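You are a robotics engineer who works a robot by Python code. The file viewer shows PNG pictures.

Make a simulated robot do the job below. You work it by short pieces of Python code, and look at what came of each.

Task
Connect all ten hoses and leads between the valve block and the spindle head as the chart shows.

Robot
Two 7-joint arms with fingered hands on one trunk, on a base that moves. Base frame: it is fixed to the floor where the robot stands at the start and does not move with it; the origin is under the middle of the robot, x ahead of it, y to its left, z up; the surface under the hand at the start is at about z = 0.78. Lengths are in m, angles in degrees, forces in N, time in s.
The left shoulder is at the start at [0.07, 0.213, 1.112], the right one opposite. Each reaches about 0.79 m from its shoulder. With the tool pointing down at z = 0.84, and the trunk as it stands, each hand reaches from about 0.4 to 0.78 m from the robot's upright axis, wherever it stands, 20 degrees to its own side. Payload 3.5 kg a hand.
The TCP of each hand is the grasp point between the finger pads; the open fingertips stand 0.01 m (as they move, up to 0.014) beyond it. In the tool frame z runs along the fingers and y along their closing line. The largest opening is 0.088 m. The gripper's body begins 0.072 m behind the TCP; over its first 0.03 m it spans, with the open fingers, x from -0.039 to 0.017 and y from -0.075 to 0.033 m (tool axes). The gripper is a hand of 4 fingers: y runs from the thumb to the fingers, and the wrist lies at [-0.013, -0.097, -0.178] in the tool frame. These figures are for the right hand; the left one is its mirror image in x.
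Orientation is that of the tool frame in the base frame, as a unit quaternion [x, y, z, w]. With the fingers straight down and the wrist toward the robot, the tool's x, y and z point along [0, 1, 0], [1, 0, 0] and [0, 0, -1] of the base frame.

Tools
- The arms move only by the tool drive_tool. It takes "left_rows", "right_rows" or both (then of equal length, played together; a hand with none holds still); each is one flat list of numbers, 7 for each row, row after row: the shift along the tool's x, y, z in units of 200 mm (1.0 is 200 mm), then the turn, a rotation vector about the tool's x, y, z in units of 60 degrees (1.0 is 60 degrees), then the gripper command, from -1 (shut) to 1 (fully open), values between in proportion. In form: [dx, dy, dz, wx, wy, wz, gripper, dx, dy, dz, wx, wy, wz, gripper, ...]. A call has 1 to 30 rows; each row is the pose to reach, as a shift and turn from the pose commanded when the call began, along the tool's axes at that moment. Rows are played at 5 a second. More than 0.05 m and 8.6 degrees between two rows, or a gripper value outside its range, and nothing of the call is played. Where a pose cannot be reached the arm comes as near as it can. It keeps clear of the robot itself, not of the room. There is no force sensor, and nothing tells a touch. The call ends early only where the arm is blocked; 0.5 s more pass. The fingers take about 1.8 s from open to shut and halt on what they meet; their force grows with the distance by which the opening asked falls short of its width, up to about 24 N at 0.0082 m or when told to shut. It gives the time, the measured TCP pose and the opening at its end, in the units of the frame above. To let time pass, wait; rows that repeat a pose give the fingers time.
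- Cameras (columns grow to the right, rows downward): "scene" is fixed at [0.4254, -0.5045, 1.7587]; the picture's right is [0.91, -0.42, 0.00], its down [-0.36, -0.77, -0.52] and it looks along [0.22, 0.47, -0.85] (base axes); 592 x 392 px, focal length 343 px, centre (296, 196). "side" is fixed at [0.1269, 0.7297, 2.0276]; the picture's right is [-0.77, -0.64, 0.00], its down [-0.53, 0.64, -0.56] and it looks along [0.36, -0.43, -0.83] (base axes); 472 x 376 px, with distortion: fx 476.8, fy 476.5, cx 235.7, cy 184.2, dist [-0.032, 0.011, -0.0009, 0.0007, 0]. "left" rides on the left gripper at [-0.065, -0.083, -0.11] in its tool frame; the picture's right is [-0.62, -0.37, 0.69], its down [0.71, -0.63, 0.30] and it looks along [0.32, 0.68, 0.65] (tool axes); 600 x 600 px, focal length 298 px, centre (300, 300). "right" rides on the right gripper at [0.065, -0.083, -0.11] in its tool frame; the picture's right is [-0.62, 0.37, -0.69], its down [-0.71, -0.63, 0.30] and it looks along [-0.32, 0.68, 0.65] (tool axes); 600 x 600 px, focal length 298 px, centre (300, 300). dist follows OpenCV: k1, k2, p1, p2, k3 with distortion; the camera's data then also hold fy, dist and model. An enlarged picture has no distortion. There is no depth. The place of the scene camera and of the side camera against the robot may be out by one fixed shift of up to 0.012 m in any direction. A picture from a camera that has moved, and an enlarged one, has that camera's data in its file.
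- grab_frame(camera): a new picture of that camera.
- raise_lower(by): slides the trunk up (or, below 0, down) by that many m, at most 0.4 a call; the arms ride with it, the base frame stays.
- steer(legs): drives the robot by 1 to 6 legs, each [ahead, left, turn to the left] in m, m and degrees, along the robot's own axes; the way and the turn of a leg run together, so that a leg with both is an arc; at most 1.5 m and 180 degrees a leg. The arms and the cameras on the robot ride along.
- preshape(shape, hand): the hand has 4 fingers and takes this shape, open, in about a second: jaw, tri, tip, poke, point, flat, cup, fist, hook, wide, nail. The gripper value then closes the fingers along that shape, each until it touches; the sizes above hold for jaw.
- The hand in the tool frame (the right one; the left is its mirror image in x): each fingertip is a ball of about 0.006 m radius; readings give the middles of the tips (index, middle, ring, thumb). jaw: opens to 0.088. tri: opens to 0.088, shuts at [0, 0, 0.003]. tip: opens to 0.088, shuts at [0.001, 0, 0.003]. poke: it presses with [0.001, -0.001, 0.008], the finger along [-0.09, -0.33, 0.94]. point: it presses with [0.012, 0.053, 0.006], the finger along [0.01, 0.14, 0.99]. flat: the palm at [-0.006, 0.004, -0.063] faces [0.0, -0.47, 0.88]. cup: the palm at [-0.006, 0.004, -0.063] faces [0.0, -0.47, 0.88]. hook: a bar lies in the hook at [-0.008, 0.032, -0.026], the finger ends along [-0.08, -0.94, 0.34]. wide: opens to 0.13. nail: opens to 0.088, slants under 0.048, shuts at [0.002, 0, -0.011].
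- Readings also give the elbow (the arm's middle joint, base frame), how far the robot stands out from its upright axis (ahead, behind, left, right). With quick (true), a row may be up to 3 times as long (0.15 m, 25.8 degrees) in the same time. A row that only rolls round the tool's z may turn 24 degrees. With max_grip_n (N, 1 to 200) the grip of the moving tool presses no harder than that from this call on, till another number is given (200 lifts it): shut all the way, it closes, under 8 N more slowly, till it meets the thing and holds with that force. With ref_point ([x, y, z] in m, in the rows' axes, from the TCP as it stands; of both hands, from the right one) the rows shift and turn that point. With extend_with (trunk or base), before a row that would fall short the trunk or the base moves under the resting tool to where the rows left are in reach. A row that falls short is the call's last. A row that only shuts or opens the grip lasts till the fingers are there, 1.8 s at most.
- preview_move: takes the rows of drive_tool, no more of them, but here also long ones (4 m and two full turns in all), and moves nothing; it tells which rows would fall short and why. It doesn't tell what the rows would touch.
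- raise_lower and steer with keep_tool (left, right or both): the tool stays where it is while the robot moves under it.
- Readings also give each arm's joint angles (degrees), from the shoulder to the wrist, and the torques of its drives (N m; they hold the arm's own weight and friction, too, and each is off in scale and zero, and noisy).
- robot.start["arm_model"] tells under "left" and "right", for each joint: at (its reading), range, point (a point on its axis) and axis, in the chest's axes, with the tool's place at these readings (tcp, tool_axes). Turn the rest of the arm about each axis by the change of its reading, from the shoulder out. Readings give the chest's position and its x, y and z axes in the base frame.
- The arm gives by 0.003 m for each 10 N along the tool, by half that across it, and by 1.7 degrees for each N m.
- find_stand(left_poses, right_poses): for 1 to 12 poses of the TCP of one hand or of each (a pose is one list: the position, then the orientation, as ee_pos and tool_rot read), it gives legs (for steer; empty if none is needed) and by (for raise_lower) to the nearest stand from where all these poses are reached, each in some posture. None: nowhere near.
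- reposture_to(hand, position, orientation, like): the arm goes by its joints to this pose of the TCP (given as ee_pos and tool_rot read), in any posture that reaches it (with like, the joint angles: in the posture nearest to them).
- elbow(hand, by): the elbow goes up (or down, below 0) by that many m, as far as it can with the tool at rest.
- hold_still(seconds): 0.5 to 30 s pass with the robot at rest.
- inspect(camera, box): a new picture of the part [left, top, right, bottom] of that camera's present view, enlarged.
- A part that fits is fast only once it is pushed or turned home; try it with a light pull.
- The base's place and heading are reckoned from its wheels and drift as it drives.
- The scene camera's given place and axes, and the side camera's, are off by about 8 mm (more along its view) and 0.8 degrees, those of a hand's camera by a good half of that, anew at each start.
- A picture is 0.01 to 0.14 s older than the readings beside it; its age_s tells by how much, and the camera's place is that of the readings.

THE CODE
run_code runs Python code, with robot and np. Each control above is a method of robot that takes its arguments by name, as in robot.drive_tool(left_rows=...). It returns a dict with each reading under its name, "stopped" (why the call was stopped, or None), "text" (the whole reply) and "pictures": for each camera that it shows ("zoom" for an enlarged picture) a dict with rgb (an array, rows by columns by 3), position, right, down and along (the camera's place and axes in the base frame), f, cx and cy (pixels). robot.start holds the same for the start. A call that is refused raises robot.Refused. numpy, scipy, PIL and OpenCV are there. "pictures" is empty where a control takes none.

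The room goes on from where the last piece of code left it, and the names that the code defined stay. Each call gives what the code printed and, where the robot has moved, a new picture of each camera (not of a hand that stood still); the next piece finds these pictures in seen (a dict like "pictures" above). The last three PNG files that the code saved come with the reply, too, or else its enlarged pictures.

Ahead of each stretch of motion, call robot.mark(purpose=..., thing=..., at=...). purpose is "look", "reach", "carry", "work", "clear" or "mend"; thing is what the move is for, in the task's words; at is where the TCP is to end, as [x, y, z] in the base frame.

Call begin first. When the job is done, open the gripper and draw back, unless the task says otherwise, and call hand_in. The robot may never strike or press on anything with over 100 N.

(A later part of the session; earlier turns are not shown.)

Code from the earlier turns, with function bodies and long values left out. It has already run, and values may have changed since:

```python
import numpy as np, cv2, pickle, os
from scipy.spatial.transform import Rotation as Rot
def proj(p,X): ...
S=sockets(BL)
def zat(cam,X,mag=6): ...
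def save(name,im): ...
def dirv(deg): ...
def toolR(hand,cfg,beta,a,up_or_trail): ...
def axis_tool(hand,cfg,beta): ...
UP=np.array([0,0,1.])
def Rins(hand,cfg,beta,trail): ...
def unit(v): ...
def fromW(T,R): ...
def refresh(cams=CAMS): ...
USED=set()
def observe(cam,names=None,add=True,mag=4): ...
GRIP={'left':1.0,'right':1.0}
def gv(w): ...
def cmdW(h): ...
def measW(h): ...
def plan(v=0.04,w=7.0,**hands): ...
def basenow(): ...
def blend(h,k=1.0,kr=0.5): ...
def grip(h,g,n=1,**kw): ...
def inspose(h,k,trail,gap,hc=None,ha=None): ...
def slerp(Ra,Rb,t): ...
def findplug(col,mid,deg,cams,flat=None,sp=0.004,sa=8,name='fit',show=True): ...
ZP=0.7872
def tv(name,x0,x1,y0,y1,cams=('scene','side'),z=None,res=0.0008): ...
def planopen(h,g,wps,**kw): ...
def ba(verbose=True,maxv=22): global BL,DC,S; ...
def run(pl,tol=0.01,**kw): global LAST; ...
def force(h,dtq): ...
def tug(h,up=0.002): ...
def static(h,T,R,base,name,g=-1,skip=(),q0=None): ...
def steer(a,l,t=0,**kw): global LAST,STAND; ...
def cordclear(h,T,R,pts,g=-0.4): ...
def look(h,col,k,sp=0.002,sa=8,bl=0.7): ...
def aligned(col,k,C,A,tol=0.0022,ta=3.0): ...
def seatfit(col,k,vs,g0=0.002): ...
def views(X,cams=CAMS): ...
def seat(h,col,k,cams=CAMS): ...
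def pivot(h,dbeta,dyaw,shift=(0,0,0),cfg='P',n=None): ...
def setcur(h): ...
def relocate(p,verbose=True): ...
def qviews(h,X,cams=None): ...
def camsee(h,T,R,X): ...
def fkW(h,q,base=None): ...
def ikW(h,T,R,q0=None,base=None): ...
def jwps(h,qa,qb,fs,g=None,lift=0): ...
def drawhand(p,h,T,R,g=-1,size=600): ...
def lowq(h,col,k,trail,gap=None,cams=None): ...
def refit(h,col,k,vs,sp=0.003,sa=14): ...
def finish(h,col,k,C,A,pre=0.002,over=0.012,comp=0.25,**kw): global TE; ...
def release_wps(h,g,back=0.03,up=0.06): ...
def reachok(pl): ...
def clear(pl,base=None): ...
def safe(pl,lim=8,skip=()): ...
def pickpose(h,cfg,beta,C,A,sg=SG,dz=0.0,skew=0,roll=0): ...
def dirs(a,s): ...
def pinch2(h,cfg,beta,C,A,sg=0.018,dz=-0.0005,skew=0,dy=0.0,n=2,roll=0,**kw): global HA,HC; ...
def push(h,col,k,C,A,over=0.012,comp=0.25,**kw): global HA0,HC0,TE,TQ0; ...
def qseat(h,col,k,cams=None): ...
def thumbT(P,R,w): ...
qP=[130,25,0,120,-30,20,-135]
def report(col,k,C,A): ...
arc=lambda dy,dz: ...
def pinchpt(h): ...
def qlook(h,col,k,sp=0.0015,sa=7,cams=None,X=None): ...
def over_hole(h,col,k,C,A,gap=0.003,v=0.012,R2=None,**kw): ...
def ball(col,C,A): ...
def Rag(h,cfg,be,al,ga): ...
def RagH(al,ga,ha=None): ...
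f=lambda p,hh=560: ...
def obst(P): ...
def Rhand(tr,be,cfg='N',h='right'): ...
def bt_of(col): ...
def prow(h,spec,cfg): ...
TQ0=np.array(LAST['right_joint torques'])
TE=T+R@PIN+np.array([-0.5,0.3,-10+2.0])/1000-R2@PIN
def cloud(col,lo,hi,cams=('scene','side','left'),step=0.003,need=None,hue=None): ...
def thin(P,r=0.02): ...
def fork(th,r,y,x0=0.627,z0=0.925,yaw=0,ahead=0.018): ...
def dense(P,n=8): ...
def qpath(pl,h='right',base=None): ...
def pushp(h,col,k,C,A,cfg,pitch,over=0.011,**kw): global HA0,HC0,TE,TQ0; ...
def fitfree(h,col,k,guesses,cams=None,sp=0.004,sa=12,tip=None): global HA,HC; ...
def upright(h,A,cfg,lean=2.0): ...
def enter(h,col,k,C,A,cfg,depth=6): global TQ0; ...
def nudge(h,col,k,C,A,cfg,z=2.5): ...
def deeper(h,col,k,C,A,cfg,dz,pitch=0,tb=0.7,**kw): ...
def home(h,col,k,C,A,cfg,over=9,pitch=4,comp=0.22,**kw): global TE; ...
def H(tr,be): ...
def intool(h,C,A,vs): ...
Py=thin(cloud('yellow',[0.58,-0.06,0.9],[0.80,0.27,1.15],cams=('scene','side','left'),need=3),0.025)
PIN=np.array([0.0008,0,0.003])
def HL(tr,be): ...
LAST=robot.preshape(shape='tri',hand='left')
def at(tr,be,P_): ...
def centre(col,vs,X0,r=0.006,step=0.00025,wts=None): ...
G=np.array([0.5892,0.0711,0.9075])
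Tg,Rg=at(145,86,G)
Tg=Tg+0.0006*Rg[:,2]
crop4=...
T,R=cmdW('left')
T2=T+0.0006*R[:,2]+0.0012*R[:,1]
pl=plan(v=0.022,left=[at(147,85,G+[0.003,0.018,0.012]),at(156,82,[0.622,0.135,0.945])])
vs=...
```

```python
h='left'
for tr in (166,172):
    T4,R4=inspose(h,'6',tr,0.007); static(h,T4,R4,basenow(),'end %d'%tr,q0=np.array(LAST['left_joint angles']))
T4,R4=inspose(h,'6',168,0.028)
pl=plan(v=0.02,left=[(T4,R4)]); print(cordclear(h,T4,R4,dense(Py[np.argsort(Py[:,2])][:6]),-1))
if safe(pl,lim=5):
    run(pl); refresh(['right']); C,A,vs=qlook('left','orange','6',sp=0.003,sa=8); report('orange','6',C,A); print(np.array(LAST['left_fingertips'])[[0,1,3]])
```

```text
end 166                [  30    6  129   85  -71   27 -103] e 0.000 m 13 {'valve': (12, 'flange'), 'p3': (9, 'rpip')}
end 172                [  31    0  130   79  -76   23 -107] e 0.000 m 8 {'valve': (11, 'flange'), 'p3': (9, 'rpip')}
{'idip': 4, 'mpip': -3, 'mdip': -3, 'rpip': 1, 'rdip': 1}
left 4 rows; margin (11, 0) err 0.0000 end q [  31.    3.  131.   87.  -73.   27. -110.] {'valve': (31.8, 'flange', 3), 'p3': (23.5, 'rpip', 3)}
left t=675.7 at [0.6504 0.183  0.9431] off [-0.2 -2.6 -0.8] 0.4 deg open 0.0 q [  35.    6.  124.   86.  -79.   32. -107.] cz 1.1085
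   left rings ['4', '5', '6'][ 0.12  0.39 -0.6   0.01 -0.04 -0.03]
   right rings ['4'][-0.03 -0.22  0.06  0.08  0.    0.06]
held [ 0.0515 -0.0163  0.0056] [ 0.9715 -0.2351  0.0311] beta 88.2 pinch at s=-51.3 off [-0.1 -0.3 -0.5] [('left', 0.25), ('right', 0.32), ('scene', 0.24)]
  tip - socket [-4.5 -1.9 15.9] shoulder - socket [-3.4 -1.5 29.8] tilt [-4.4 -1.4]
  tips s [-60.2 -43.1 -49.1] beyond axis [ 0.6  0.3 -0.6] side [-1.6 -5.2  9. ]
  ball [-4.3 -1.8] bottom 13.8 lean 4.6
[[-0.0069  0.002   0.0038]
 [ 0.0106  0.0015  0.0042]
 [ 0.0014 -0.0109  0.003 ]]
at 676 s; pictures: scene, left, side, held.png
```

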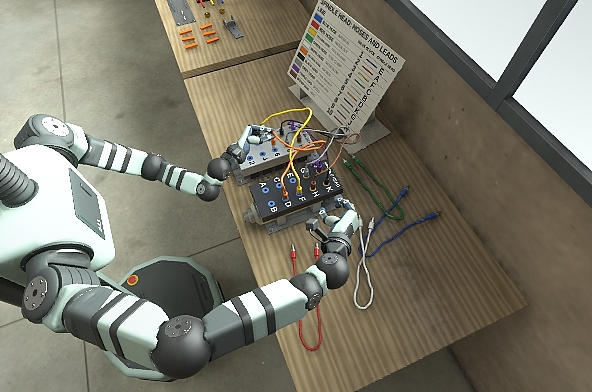

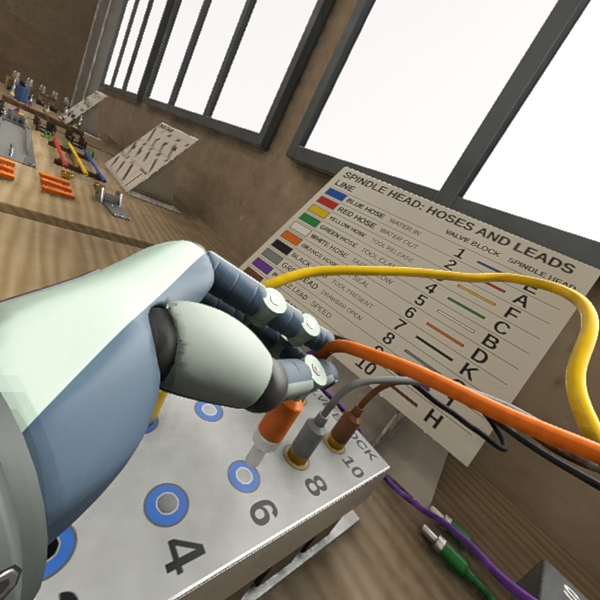

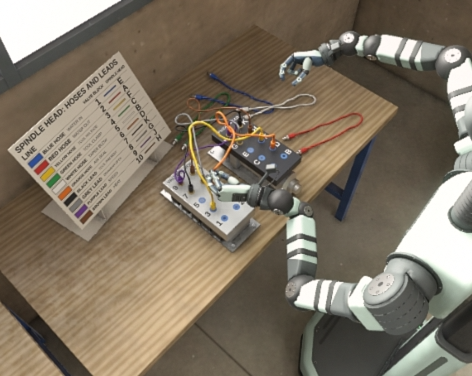

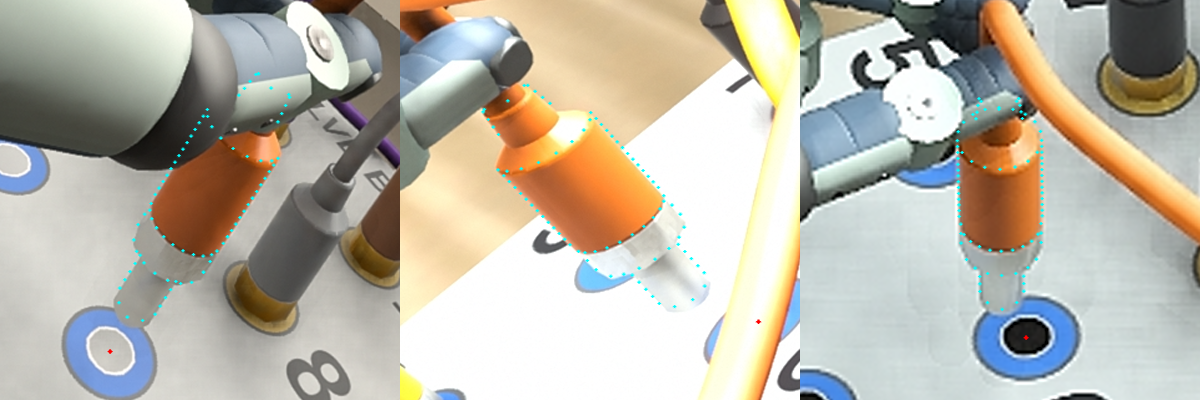

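```python
over_hole(h,'orange','6',C,A,gap=0.003)
C,A,vs=qlook(h,'orange','6',sp=0.0015,sa=4); report('orange','6',C,A)
b=(ball('orange',C,A)-S['6'])*1000
if np.hypot(b[0],b[1])>1.2 and b[2]>5.0:
    nudge(h,'orange','6',C,A,'N'); C,A,vs=qlook(h,'orange','6',sp=0.001,sa=4); report('orange','6',C,A); b=(ball('orange',C,A)-S['6'])*1000
if np.hypot(b[0],b[1])<=1.2 and b[2]>5.0:
    enter(h,'orange','6',C,A,'N',6); C,A,vs=qlook(h,'orange','6',sp=0.002,sa=6); report('orange','6',C,A)
print(np.array(LAST['left_fingertips'])[[0,1,3]])
```

```text
left 2 rows; margin (9, 0) err 0.0000 end q [  31.    4.  130.   84.  -73.   27. -106.] {'valve': (20.5, 'flange', 1), 'p3': (16.4, 'rpip', 1)}
left t=676.5 at [0.6548 0.1877 0.9342] off [-0.1  0.2  1.1] 0.4 deg open 0.0 q [  35.    7.  123.   84.  -78.   31. -104.] cz 1.1085
   left rings ['4', '6'][ 0.6   0.91 -0.55 -0.05  0.02 -0.13]
   right rings ['4'][-0.03 -0.2   0.05  0.07  0.    0.06]
held [ 0.0518 -0.0158  0.0056] [ 0.9715 -0.2356  0.0268] beta 88.4 pinch at s=-51.4 off [-0.2 -0.9 -0.7] [('left', 0.25), ('right', 0.32), ('scene', 0.23)]
  tip - socket [-0.1  0.5  4.9] shoulder - socket [ 1.   0.9 18.9] tilt [-4.6 -1.4]
  tips s [-62.3 -45.2 -51.2] beyond axis [-0.3 -0.4 -1.5] side [-3.7 -7.3  6.9]
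  ball [0.  0.6] bottom 2.8 lean 4.8
left t=678.0 at [0.6545 0.1872 0.9249] off [-0.3  0.3  0.6] 0.2 deg open 0.0 q [  34.    7.  123.   82.  -77.   30. -102.] cz 1.1085
force [-1.1 -0.4  2.9]
   left rings ['4', '6'][ 0.27  0.27  1.25 -0.    0.01  0.  ]
   right rings ['4'][-0.03 -0.21  0.06  0.07  0.    0.06]
held [ 0.0506 -0.0151  0.006 ] [ 0.9721 -0.2323  0.0326] beta 88.1 pinch at s=-50.1 off [-0.2 -1.1 -0.8] [('left', 0.28), ('right', 0.32), ('scene', 0.23)]
  tip - socket [ 0.5  0.3 -2.6] shoulder - socket [ 1.6  0.6 11.3] tilt [-4.3 -1.2]
  tips s [-60.5 -43.4 -49.4] beyond axis [-0.6 -0.8 -1.8] side [-3.5 -7.1  7.1]
  ball [0.7 0.4] bottom -4.7 lean 4.5
[[-0.0069  0.002   0.0038]
 [ 0.0106  0.0015  0.0042]
 [ 0.0014 -0.0109  0.003 ]]
at 678 s; pictures: scene, left, side, held.png
```

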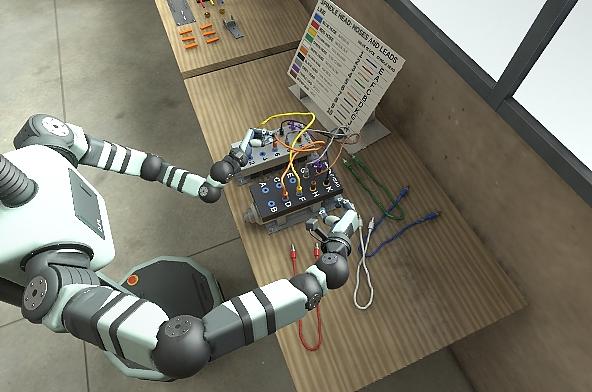

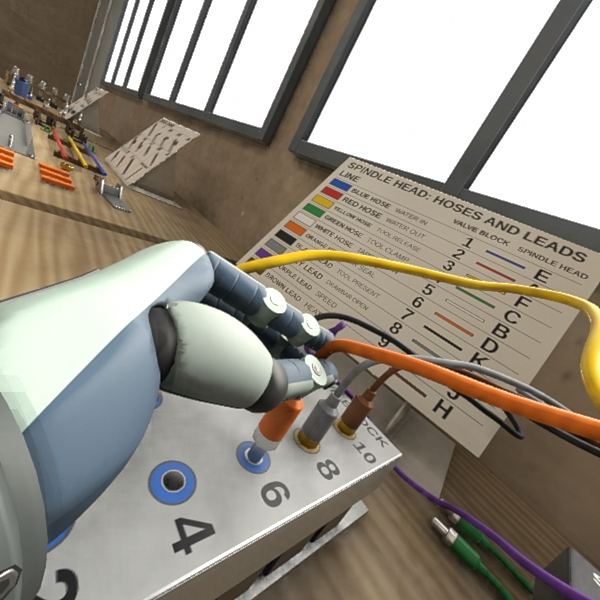

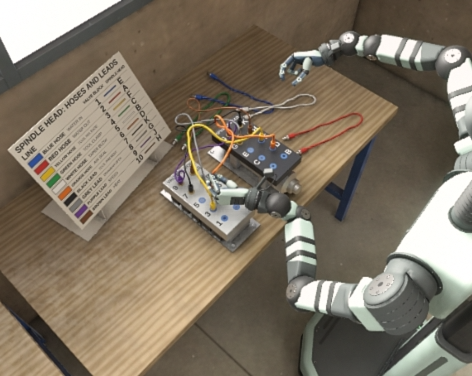

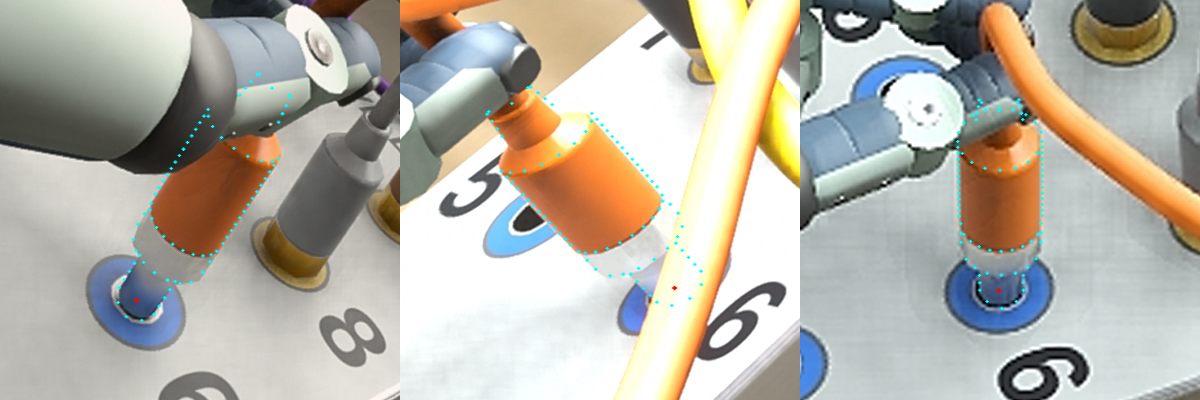

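```python
def deeper(h,col,k,C,A,cfg,dz,pitch=0,tb=0.7,sg=0.017,**kw):
    T,R=cmdW(h); y=unit(np.r_[R[:2,1],0]); lat=((S[k]-(C-sg*A))*1000-tb*y)[:2]; n=max(3,int(np.ceil(dz/2.5))+1)
    sp=[(*(lat*min(1,i/2)),-dz*max(0,i-0.6)/(n-0.6),-pitch*i/n) for i in range(1,n+1)]
    ok=run(prow(h,sp,cfg),tol=0.02,**kw); print('force',np.round(force(h,np.array(LAST[h+'_joint torques'])-TQ0),1)); return ok
deeper(h,'orange','6',C,A,'N',9,tb=0,sg=0.046)
C,A,vs=qlook(h,'orange','6',sp=0.002,sa=6); report('orange','6',C,A); print(np.array(LAST['left_fingertips'])[[0,1,3]])
```

```text
left t=679.7 at [0.6503 0.1846 0.917 ] off [ 0.5 -0.6  1.7] 0.4 deg open 0.0 q [  34.    7.  122.   82.  -78.   29. -101.] cz 1.1094
force [0.6 0.6 6. ]
   left rings ['4', '6'][-0.25  0.91 -0.05 -0.01 -0.11 -0.05]
   right rings ['4'][-0.04 -0.21  0.05  0.07 -0.    0.06]
held [ 0.0462 -0.0126  0.009 ] [ 0.9819 -0.1571  0.106 ] beta 83.8 pinch at s=-47.9 off [ 0.2  1.1 -0.1] [('left', 0.25), ('right', 0.3), ('scene', 0.19)]
  tip - socket [ 0.5  0.3 -7.2] shoulder - socket [ 0.3 -0.2  6.8] tilt [0.7 2.1]
  tips s [-56.9 -44.1 -48.6] beyond axis [ 1.6  0.7 -0.2] side [-6.9 -7.7  6.1]
  ball [0.5 0.3] bottom -9.3 lean 2.2
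[[-0.007   0.0033  0.0042]
 [ 0.0058  0.0021  0.0045]
 [-0.0007 -0.0108  0.0032]]
at 680 s; pictures: scene, left, side, held.png
```

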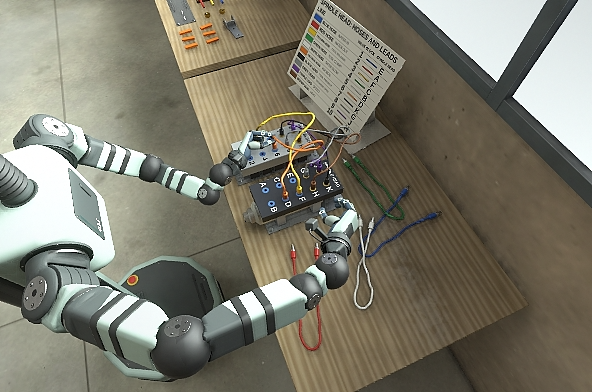

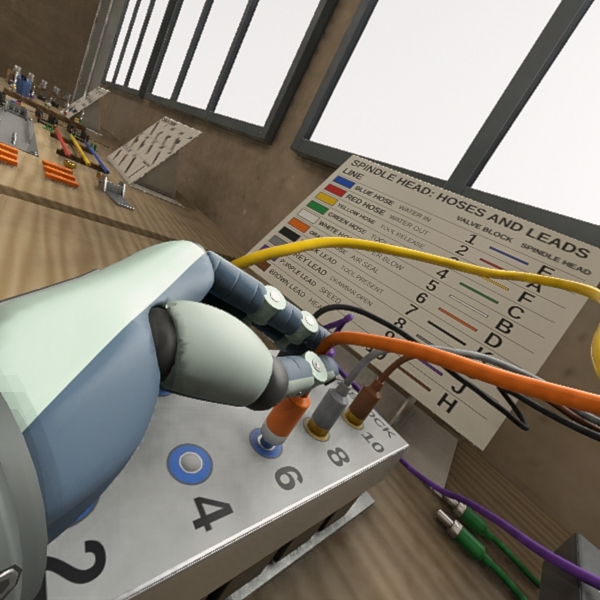

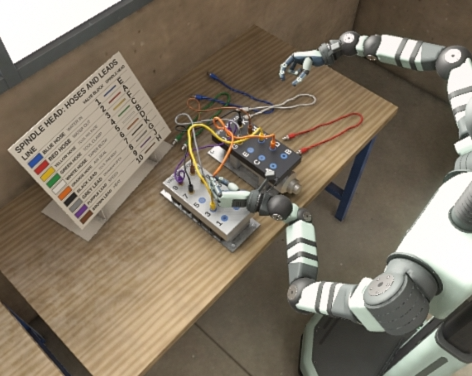

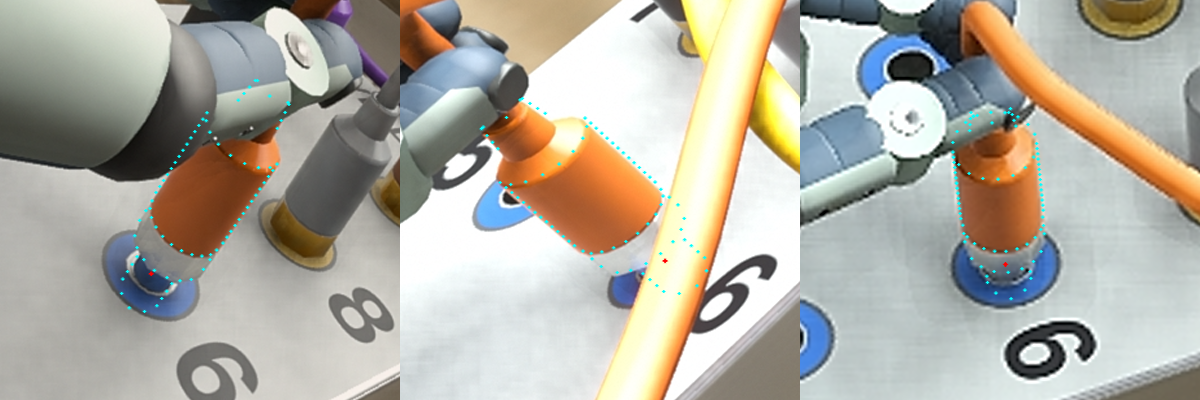

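```python
def home(h,col,k,C,A,cfg,over=9,pitch=4,comp=0.22,sg=0.017,**kw):
    global TE
    T,R=cmdW(h); y=unit(np.r_[R[:2,1],0]); gap=(C[2]-S[k][2])*1000-0.5; tot=gap+over; n=int(np.ceil(tot/2.8)); lat=((S[k]-(C-sg*A))*1000)[:2]*0.7
    sp=[(*(lat*min(1,i/2)-y[:2]*comp*over*min(1,1.3*i/n)),-tot*i/n,-pitch*i/n) for i in range(1,n+1)]
    pl=prow(h,sp,cfg); TE=pl[h][-1][0]+[0,0,(over+3)/1000]+y*comp*over/1000
    if not reachok(pl): print('not in reach'); return False
    robot.mark(purpose='work',thing='press %s hose plug home in %s'%(col,k),at=[float(x) for x in TE])
    ok=run(pl,tol=0.025,**kw); print('force',np.round(force(h,np.array(LAST[h+'_joint torques'])-TQ0),1)); return ok
home(h,'orange','6',C,A,'N',over=7,pitch=4,comp=0.05,sg=0.035,max_grip_n=16)
C,A,vs=qseat(h,'orange','6'); print(np.array(LAST['left_fingertips'])[[0,1,3]])
```

```text
left t=681.0 at [0.65   0.1867 0.9089] off [0.1 0.8 6.7] 0.9 deg open 0.0 q [  33.    6.  124.   82.  -78.   31. -104.] cz 1.1081
force [ 2.4  1.8 11.9]
   left rings ['4', '6'][-0.8   0.35 -0.67 -0.   -0.12 -0.03]
   right rings ['4'][ 0.08 -0.19  0.14  0.08  0.06  0.04]
seat orange 6 gap 5.8 xy [ 0.1 -0.2] top leans [-0.5 -2.1] [('left', 0.23), ('right', 0.28), ('scene', 0.18)]
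[[-0.011   0.005   0.0041]
 [ 0.007  -0.0003  0.0039]
 [-0.0057 -0.0083  0.0026]]
at 681 s; pictures: scene, left, side, seat.png
```

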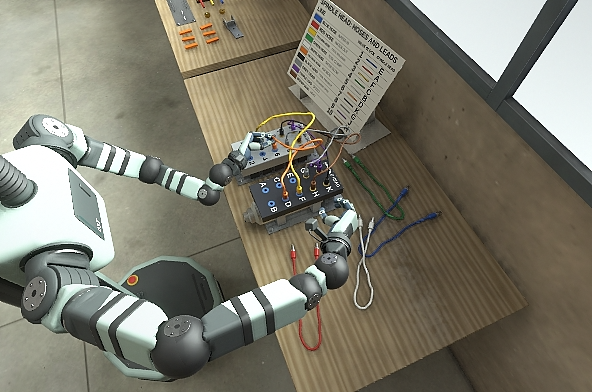

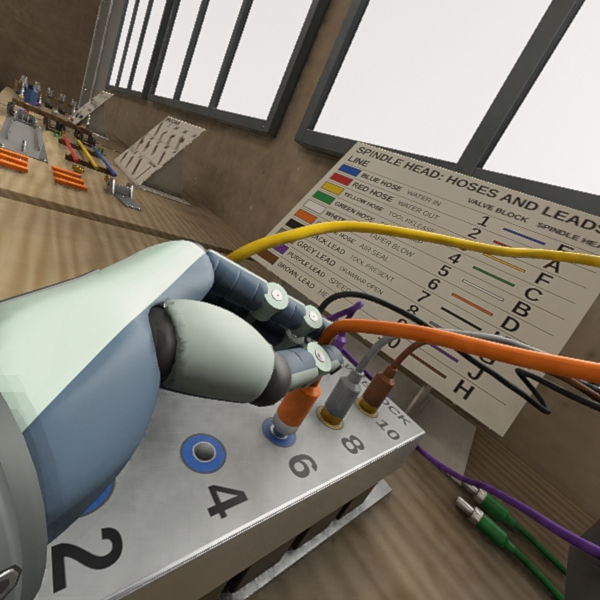

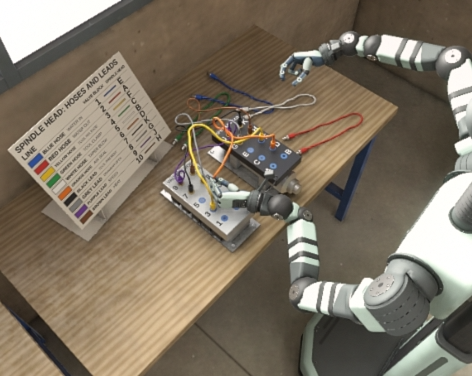

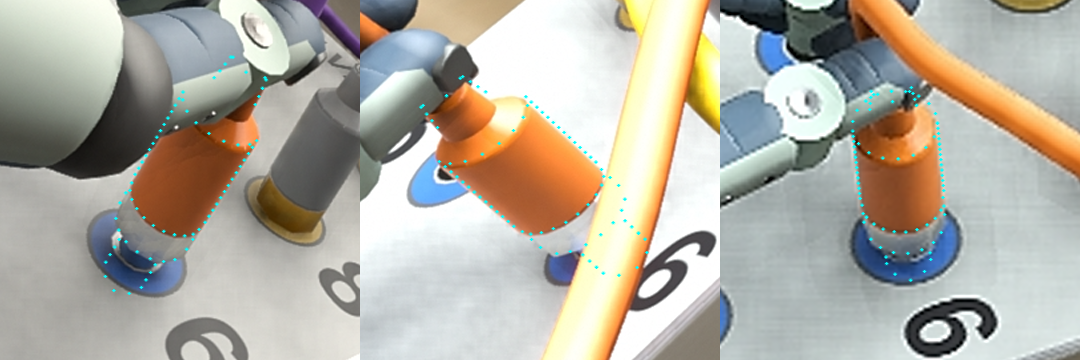

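```python
Tm,Rm=measW(h); static(h,Tm-[0,0,0.006],Rm,basenow(),'now-6',q0=np.array(LAST['left_joint angles']))
T,R=cmdW(h); y=unit(np.r_[R[:2,1],0])
pl=prow(h,[(*(-y[:2]*0.5),-2,-0.7),(*(-y[:2]*1.0),-4,-1.4),(*(-y[:2]*1.2),-6,-2)],'N'); run(pl,tol=0.025); print('force',np.round(force(h,np.array(LAST[h+'_joint torques'])-TQ0),1))
C,A,vs=qseat(h,'orange','6'); print(np.array(LAST['left_fingertips'])[[0,1,3]])
```

```text
now-6                  [  30    3  130   81  -72   26 -105] e 0.000 m 12 {'valve': (-1, 'flange'), 'p3': (2, 'rpip')}
left t=682.1 at [0.65   0.1858 0.9036] off [0.3 1.1 7.3] 1.0 deg open 0.0 q [  33.    5.  124.   81.  -78.   32. -106.] cz 1.1081
force [ 1.8  3.5 12.7]
   left rings ['4', '6'][ 0.09  0.15  0.52  0.03 -0.04 -0.03]
   right rings ['4'][ 0.07 -0.2   0.14  0.08  0.06  0.04]
seat orange 6 gap 0.7 xy [0.2 0.1] top leans [ 0.4 -2.4] [('left', 0.18), ('right', 0.23), ('scene', 0.17)]
[[-0.011   0.005   0.0041]
 [ 0.0072  0.0015  0.0038]
 [-0.0054 -0.0071  0.0034]]
at 682 s; pictures: scene, left, side, seat.png
```

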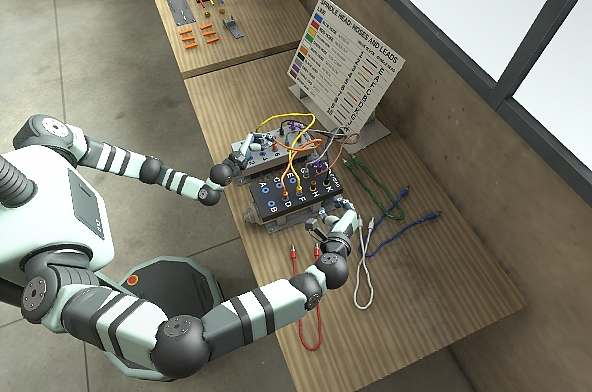

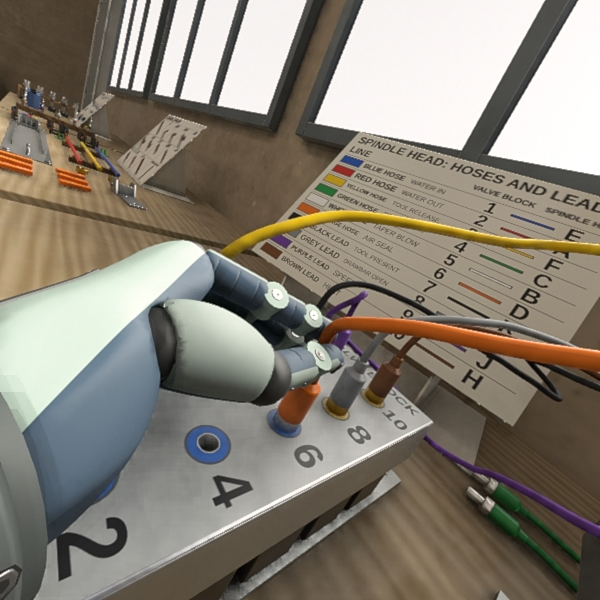

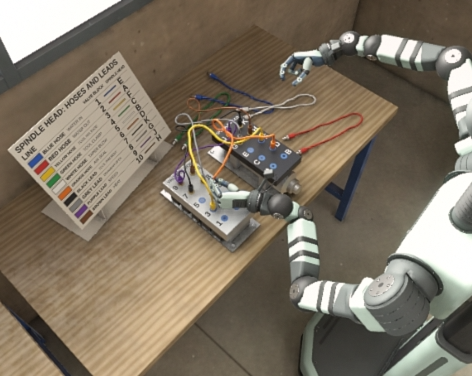

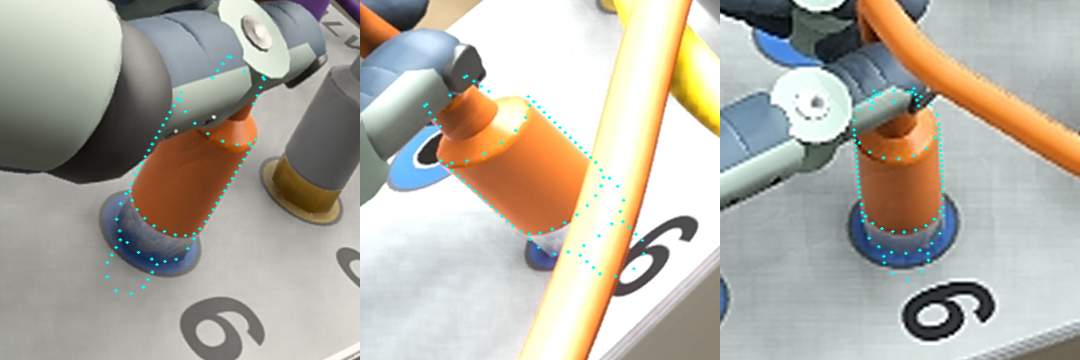

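```python
T,R=cmdW(h); TE=T+[0,0,0.0135]+y*0.001
tug(h,0.003); C,A,vs=qseat(h,'orange','6'); USED.add('6'); print(np.array(LAST['left_fingertips'])[[0,1,3]])
refresh(); tv('tv',0.45,1.08,-0.5,0.15,res=0.0009)
```

```text
left t=683.4 at [0.6501 0.1856 0.9081] off [ 0.2 -0.  -4.7] 0.4 deg open 0.0 q [  34.    6.  124.   83.  -79.   34. -109.] cz 1.1071
force on hand [ 2.2  1.8 -5.8]
   left rings ['4', '6'][ 0.23 -0.16 -0.16  0.05  0.01 -0.05]
   right rings ['4'][-0.04  0.16 -0.1  -0.06 -0.04 -0.04]
seat orange 6 gap 0.4 xy [0.4 0.2] top leans [ 0.8 -0.5] [('left', 0.2), ('right', 0.26), ('scene', 0.2)]
[[-0.0103  0.0052  0.004 ]
 [ 0.0077  0.0004  0.0044]
 [-0.0062 -0.0079  0.0031]]
at 683 s; pictures: scene, left, side, seat.png, tv.png
```

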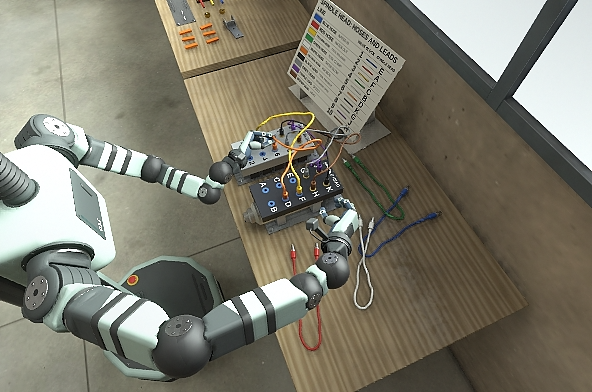

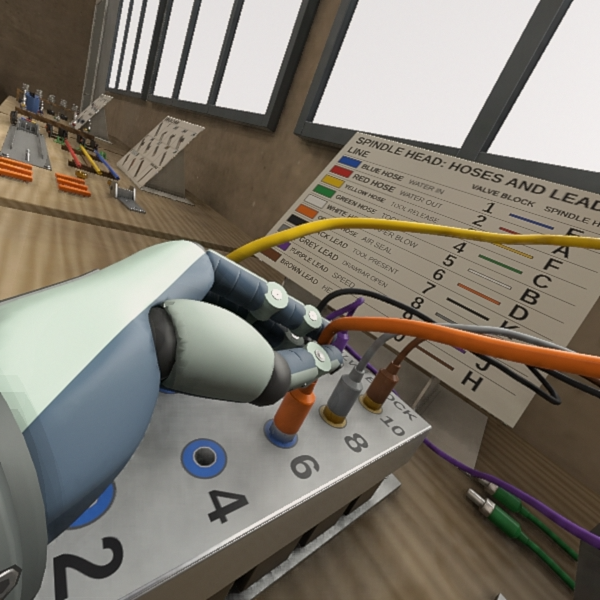

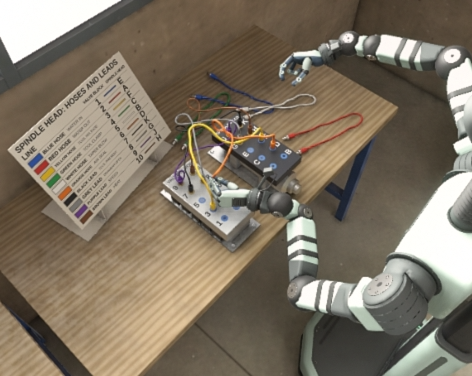

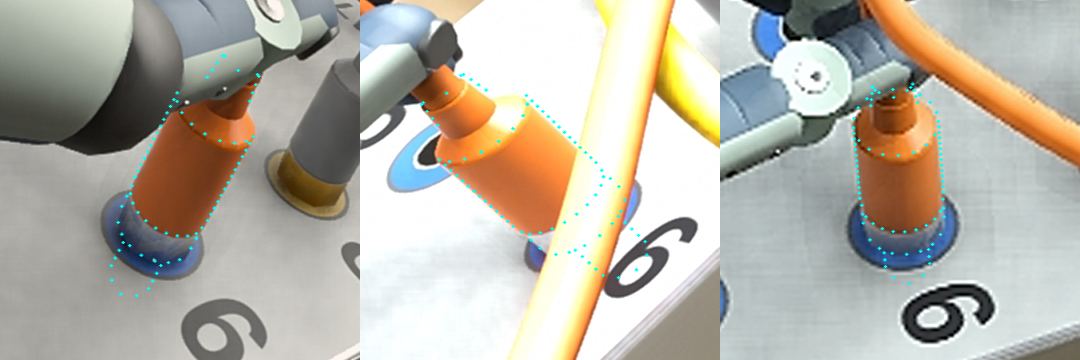

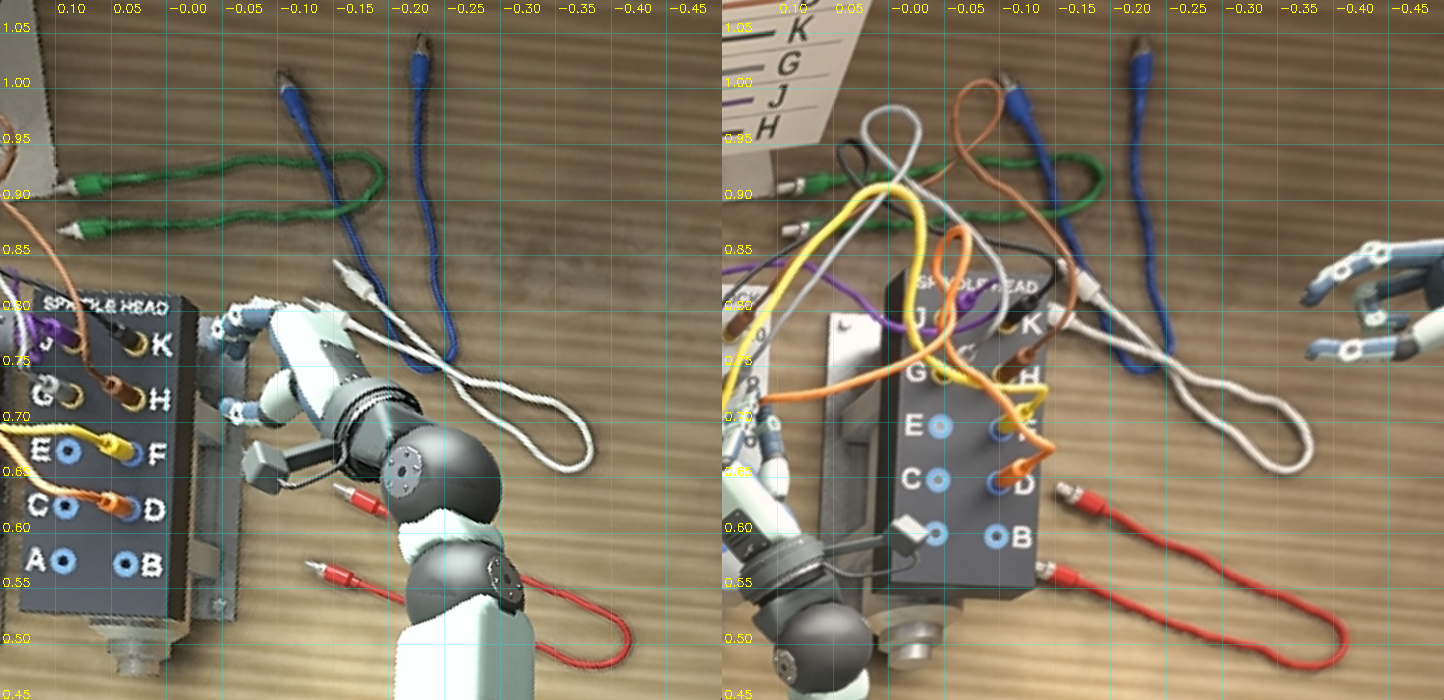

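```python
B2=findplug('blue',[1.018,-0.228],0,('scene','side'),flat=ZP,sp=0.008,sa=10,name='fit2')
B1=findplug('blue',[0.992,-0.112],25,('scene','side'),flat=ZP,sp=0.008,sa=10,name='fit')
print({k:v for k,v in LAST.items() if 'stand' in k or 'out' in k})
PINR=np.array([-0.0008,0,0.003])
for nm,(C_,A_) in (('b2',B2),('b1',B1)):
    for cfg in 'PN':
        for be in (90,80,70):
            R=toolR('right',cfg,be,A_,UP); T=C_-0.047*A_-R@PINR; Tb,Rb=fromW(T,R)
            r=robot.find_stand(right_poses=[list(map(float,np.r_[Tb,Rot.from_matrix(Rb).as_quat()]))]); print(nm,cfg,be,np.round(T+R@[-0.013,-0.097,-0.178],3),r['text'].replace('\n',' ')[:160])
```

```text
fit2 shoulder [ 1.0334 -0.229   0.7872] dir -3.3 slope 0.0 [('scene', 0.4), ('side', 0.3)]
fit shoulder [ 1.002  -0.1077  0.7872] dir 25.7 slope 0.0 [('scene', 0.4), ('side', 0.31)]
{"left joints allow a turn about the tool's z of": [250.0, -50.0], 'stands out': [0.703, 0.265, 0.287, 0.495]}
b2 P 90 [ 0.98  -0.129  0.968] legs: [[0.45, 0.0, 0.0]] by: 0.0
b2 P 80 [ 0.949 -0.127  0.963] legs: [[0.45, 0.0, 0.0]] by: 0.0
b2 P 70 [ 0.919 -0.125  0.953] legs: [[0.45, 0.0, 0.0]] by: 0.0
b2 N 90 [ 0.993 -0.324  0.968] legs: [[0.45, -0.15, 0.0]] by: 0.0
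b2 N 80 [ 0.962 -0.322  0.968] legs: [[0.45, -0.075, 0.0]] by: 0.0
b2 N 70 [ 0.931 -0.32   0.961] legs: [[0.45, 0.0, 0.0]] by: 0.0
b1 P 90 [ 0.907 -0.046  0.968] legs: [[0.375, 0.075, 0.0]] by: 0.0
b1 P 80 [ 0.878 -0.06   0.963] legs: [[0.375, 0.0, 0.0]] by: 0.0
b1 P 70 [ 0.851 -0.072  0.953] legs: [[0.375, 0.0, 0.0]] by: 0.0
b1 N 90 [ 1.013 -0.21   0.968] legs: [[0.375, -0.075, 0.0], [0.0, 0.0, 30.0]] by: 0.0
b1 N 80 [ 0.984 -0.224  0.968] legs: [[0.45, -0.075, 0.0]] by: 0.0
b1 N 70 [ 0.956 -0.237  0.961] legs: [[0.45, 0.0, 0.0]] by: 0.0
at 683 s; pictures: scene, side, fit2.png, fit.png
```

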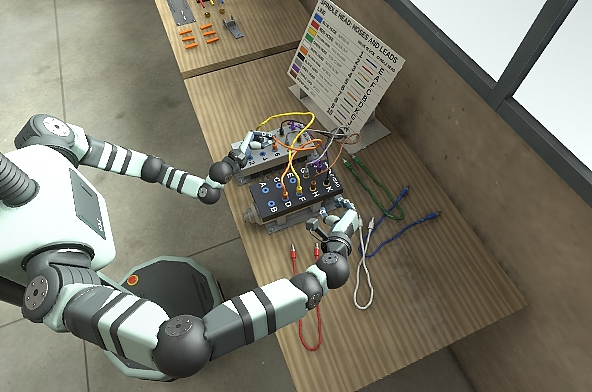

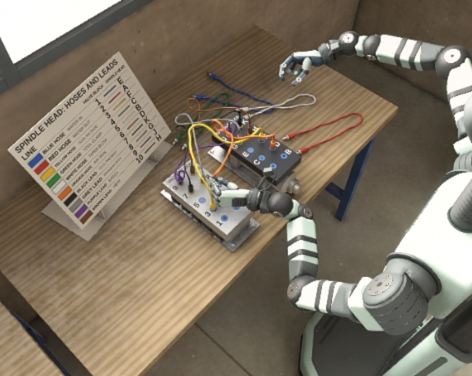

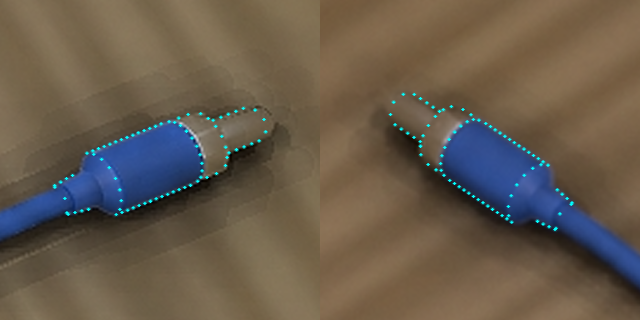

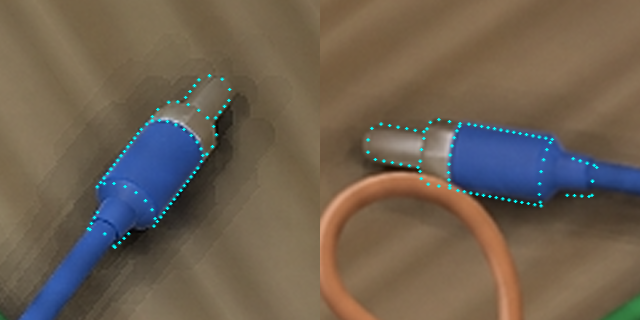

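```python
h='left'; T,R=cmdW(h); g1=gv(0.02)
def Rdown(thumb,lean=0,leanaz=180):
    y=-dirv(thumb); z=-UP; R=np.stack([np.cross(y,z),y,z],1)
    return Rot.from_rotvec(np.radians(lean)*np.cross(UP,dirv(leanaz))).as_matrix()@R
wl=[(T-0.035*R[:,2]+[0,-0.004,0.002],R,g1,0.02),([0.55,0.185,0.94],HL(155,78),g1),([0.49,0.29,0.99],HL(118,66),g1),([0.45,0.40,1.02],HL(88,55),g1)]
GRIP[h]=g1; pl=plan(v=0.04,left=wl); GRIP[h]=-1; print(safe(pl))
b=basenow()
for bx,by in ((0.23,0.02),(0.23,-0.03)):
    b2=[bx,by,b[2],b[3]]; q=np.array(LAST['right_joint angles']); print(b2)
    for nm,P_,R_ in (('white U',[0.675,-0.355,0.79],Rdown(165)),('white end',[0.65,-0.485,0.79],Rdown(160)),('blue U',[0.765,-0.228,0.79],Rdown(135)),('blue end',[0.625,-0.235,0.79],Rdown(135)),('pick',[0.85,-0.23,0.79],Rdown(90,5))):
        q=static('right',np.array(P_),R_,b2,nm,q0=q)
for bx,by in ((0.08,0.1),(0.05,0.02),(0.12,0.02),(0.1,0.2)):
    b2=[bx,by,b[2],b[3]]
    for tr,be in ((150,75),(150,85)):
        R_=Rins('right','P',be,tr); static('right',S['E']+[0,0,0.047]-R_@PINR,R_,b2,'E %s tr%d be%d'%(b2[:2],tr,be),q0=qP)
```

```text
left 16 rows; margin (4, 7) err 0.0000 end q [ 71.  98. 115. 106.  38. -38. -40.] {'valve': (17.3, 'flange', 0), 'p6': (5.7, 'ttip', 0), 'p3': (3.0, 'rpip', 0)}
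True
[0.23, 0.02, 0.1, 1.1071]
white U                [136  55   2 120  18  31 -34] e 0.000 m 24 {}
white end              [142  49 -28 107  -8  16 -38] e 0.000 m 28 {}
blue U                 [116  10  25 100  51  13  38] e 0.000 m 33 {}
blue end               [120   7  22 133  57  28  66] e 0.000 m 11 {}
pick                   [ 95 -12   5  43  57 -39  61] e 0.000 m 11 {}
[0.23, -0.03, 0.1, 1.1071]
white U                [130  47  10 124  24  36 -21] e 0.000 m 20 {}
white end              [143  50 -21 116   0  23 -36] e 0.000 m 27 {}
blue U                 [114   4  30  97  56  10  43] e 0.000 m 27 {}
blue end               [119  -1  30 131  61  21  75] e 0.000 m 13 {}
pick                   [ 93 -20  -4  40  53 -49  69] e 0.000 m 3 {}
E [0.08, 0.1] tr150 be75 [ 101   26   64  120   34   77 -114] e 0.000 m 24 {'spindle': (5, 'cam')}
E [0.08, 0.1] tr150 be85 [ 111   15   39  119   -1   86 -130] e 0.000 m 25 {'spindle': (-4, 'cam'), 'nose': (2, 'cam')}
E [0.05, 0.02] tr150 be75 [100   7  68 101  54  71 -95] e 0.000 m 30 {'spindle': (5, 'cam')}
E [0.05, 0.02] tr150 be85 [  98    8   61  102   27   82 -121] e 0.000 m 31 {'spindle': (-4, 'cam'), 'nose': (2, 'cam')}
E [0.12, 0.02] tr150 be75 [  75   17   93  117   45   92 -131] e 0.000 m 23 {'spindle': (5, 'cam')}
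E [0.12, 0.02] tr150 be85 [  93   12   63  116   14   96 -138] e 0.000 m 19 {'spindle': (-4, 'cam'), 'nose': (2, 'cam')}
E [0.1, 0.2] tr150 be75 [ 129    8    1  130  -45   73 -134] e 0.000 m 14 {'spindle': (5, 'cam')}
E [0.1, 0.2] tr150 be85 [ 127  -10   -2  129  -20   88 -100] e 0.000 m 13 {'spindle': (-4, 'cam'), 'nose': (2, 'cam')}
at 683 s; pictures: scene, side
```

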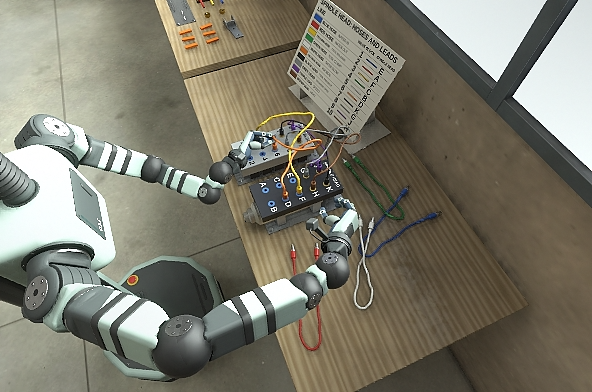

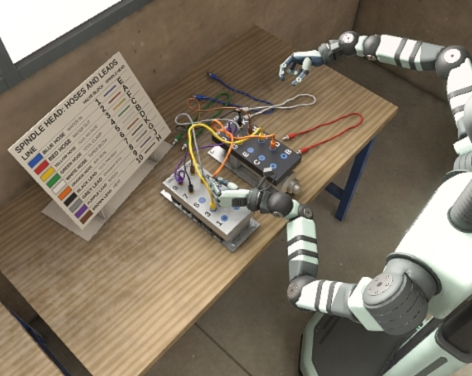

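```python
robot.mark(purpose='clear',thing='orange hose in socket 6',at=[0.45,0.40,1.02])
grip('left',g1,1)
gc=gv(0.003)
pl=plan(v=0.04,left=wl,right=[([0.56,-0.27,0.98],slerp(cmdW('right')[1],Rdown(165),0.5),gv(0.015)),([0.452,-0.315,0.86],Rdown(165),gc)])
if safe(pl) and run(pl):
    robot.mark(purpose='reach',thing='bend of the white hose, which lies on the blue one',at=[0.675,-0.355,0.79])
    steer(0.224,-0.04); observe('left'); ba(); print(basenow(),cmdW('right')[0],cmdW('left')[0])
    tv('tv',0.48,1.06,-0.56,0.0,res=0.0008)
```

```text
left t=685.4 at [0.6501 0.1865 0.9141] off [0.2 0.9 1.3] 0.2 deg open 0.0215 q [  34.    6.  124.   84.  -79.   34. -109.] cz 1.1082
left 16 rows; margin (5, 7) err 0.0000 end q [ 71.  97. 115. 105.  38. -38. -40.] {'valve': (17.3, 'flange', 0), 'p6': (5.7, 'ttip', 0), 'p3': (3.0, 'rpip', 0)}
right 16 rows; margin (16, 10) err 0.0000 end q [142.  75.  27. 124.  53.  27. -37.] {}
left t=690.0 at [0.4505 0.3978 1.0204] off [ 0.5 -2.2  0.4] 0.3 deg open 0.0215 q [ 52. 100. 132. 106.  32. -39. -37.] cz 1.1072
right t=690.0 at [ 0.4515 -0.3163  0.8599] off [-0.5 -1.3 -0.1] 0.3 deg open 0.0036 q [155.  51.  -4. 126.  26.  22. -29.] cz 1.1072
None [0.2338, 0.0189, 0.7]
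left 1(0.2,-0.2) 2(0.1,-0.5) 4(0.3,-0.6) 5(0.7,-0.6) E(0.1,-1.8)
ba: rms 0.18 valve shift [0. 0. 0.] z 0.8601075881720258 odo [ 0.41 -0.3  -0.25] left [0.6 1.9 2.1]| right [ 1.5 -2.   3.6] last [-0.1   1.02  0.85 -0.03 -0.   -0.03]
[0.23249999999999998, 0.02, 0.7, 1.1071] [ 0.6785 -0.3552  0.8605] [0.6753 0.3594 1.0211]
at 692 s; pictures: scene, right, left, side, tv.png
```

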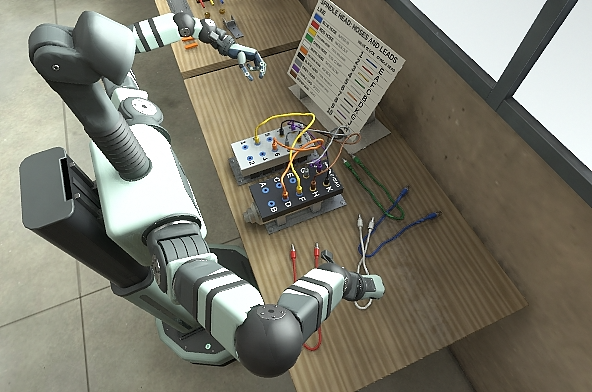

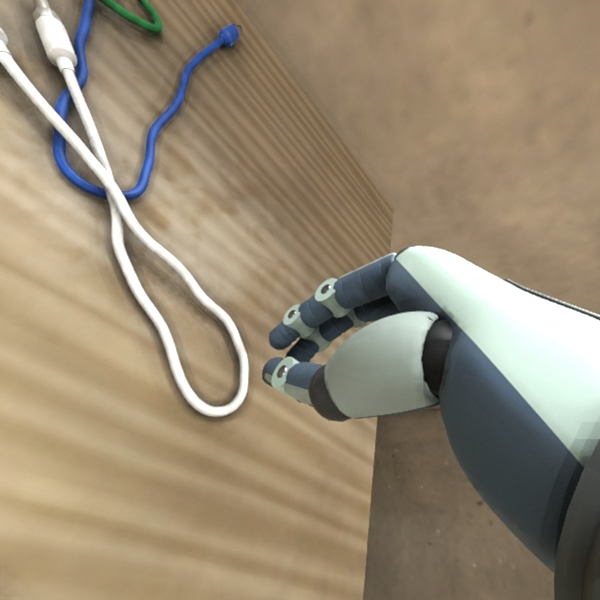

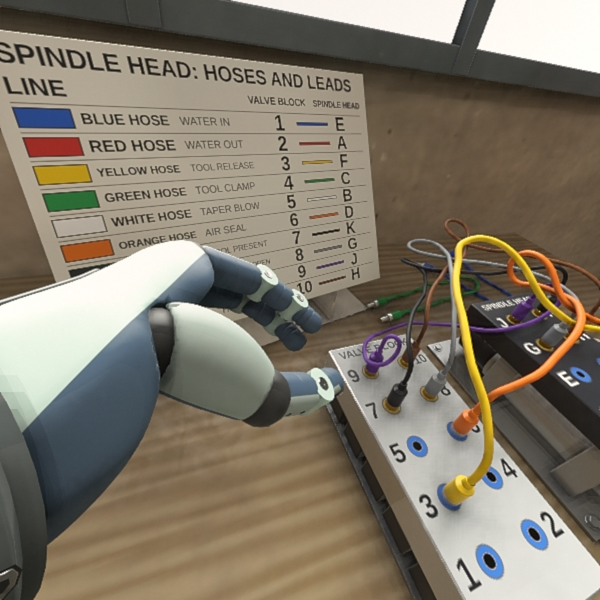

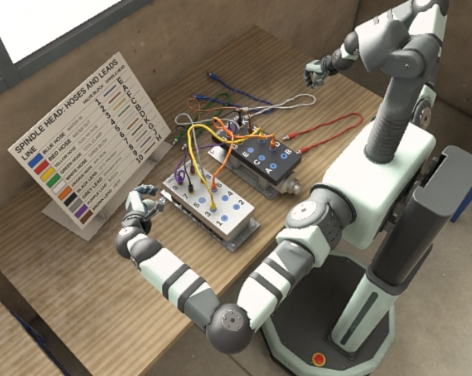

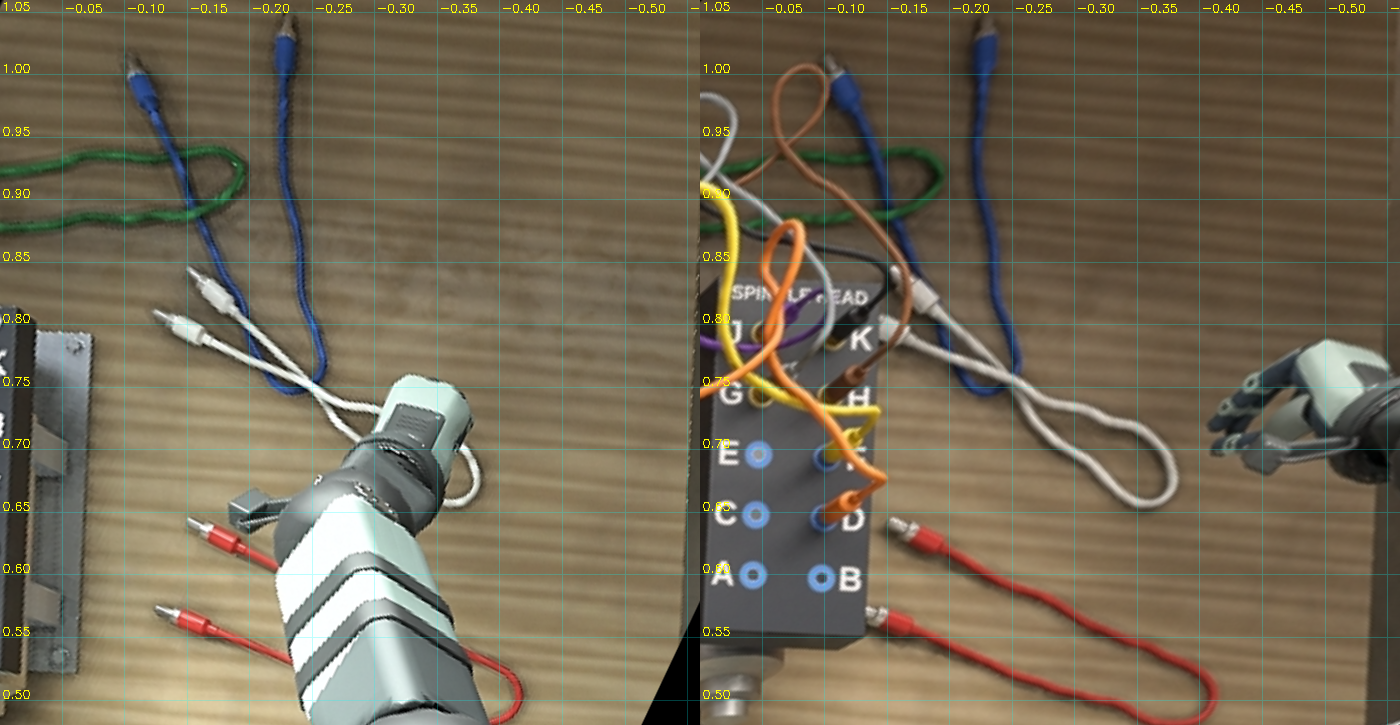

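```python
h='right'; PIN=PINR; Rw=Rdown(165); z=0.7897
pl=plan(v=0.03,right=[([0.682,-0.352,0.805],Rw),([0.681,-0.354,z+0.001],Rw,None,0.012),([0.668,-0.372,z],Rw,None,0.02),([0.61,-0.465,z],Rw),([0.548,-0.492,z],Rw),([0.553,-0.488,z+0.012],Rw,None,0.015),([0.58,-0.45,0.84],Rw)])
if safe(pl,lim=0,skip=('table',)):
    robot.mark(purpose='work',thing='draw the white hose off the blue hose',at=[0.548,-0.492,z])
    run(pl); refresh(); tv('tv',0.44,1.06,-0.58,0.0,res=0.0008)
```

```text
right 14 rows; margin (18, 13) err 0.0000 end q [141.  30. -56. 126. -42.  19. -43.] {'table': (0.8, 'itip', 4)}
right t=695.7 at [ 0.5787 -0.4503  0.8405] off [-1.3 -0.3  0.5] 0.2 deg open 0.0052 q [153.  37. -52. 127. -29.  18. -48.] cz 1.1063
at 696 s; pictures: scene, right, side, tv.png
```

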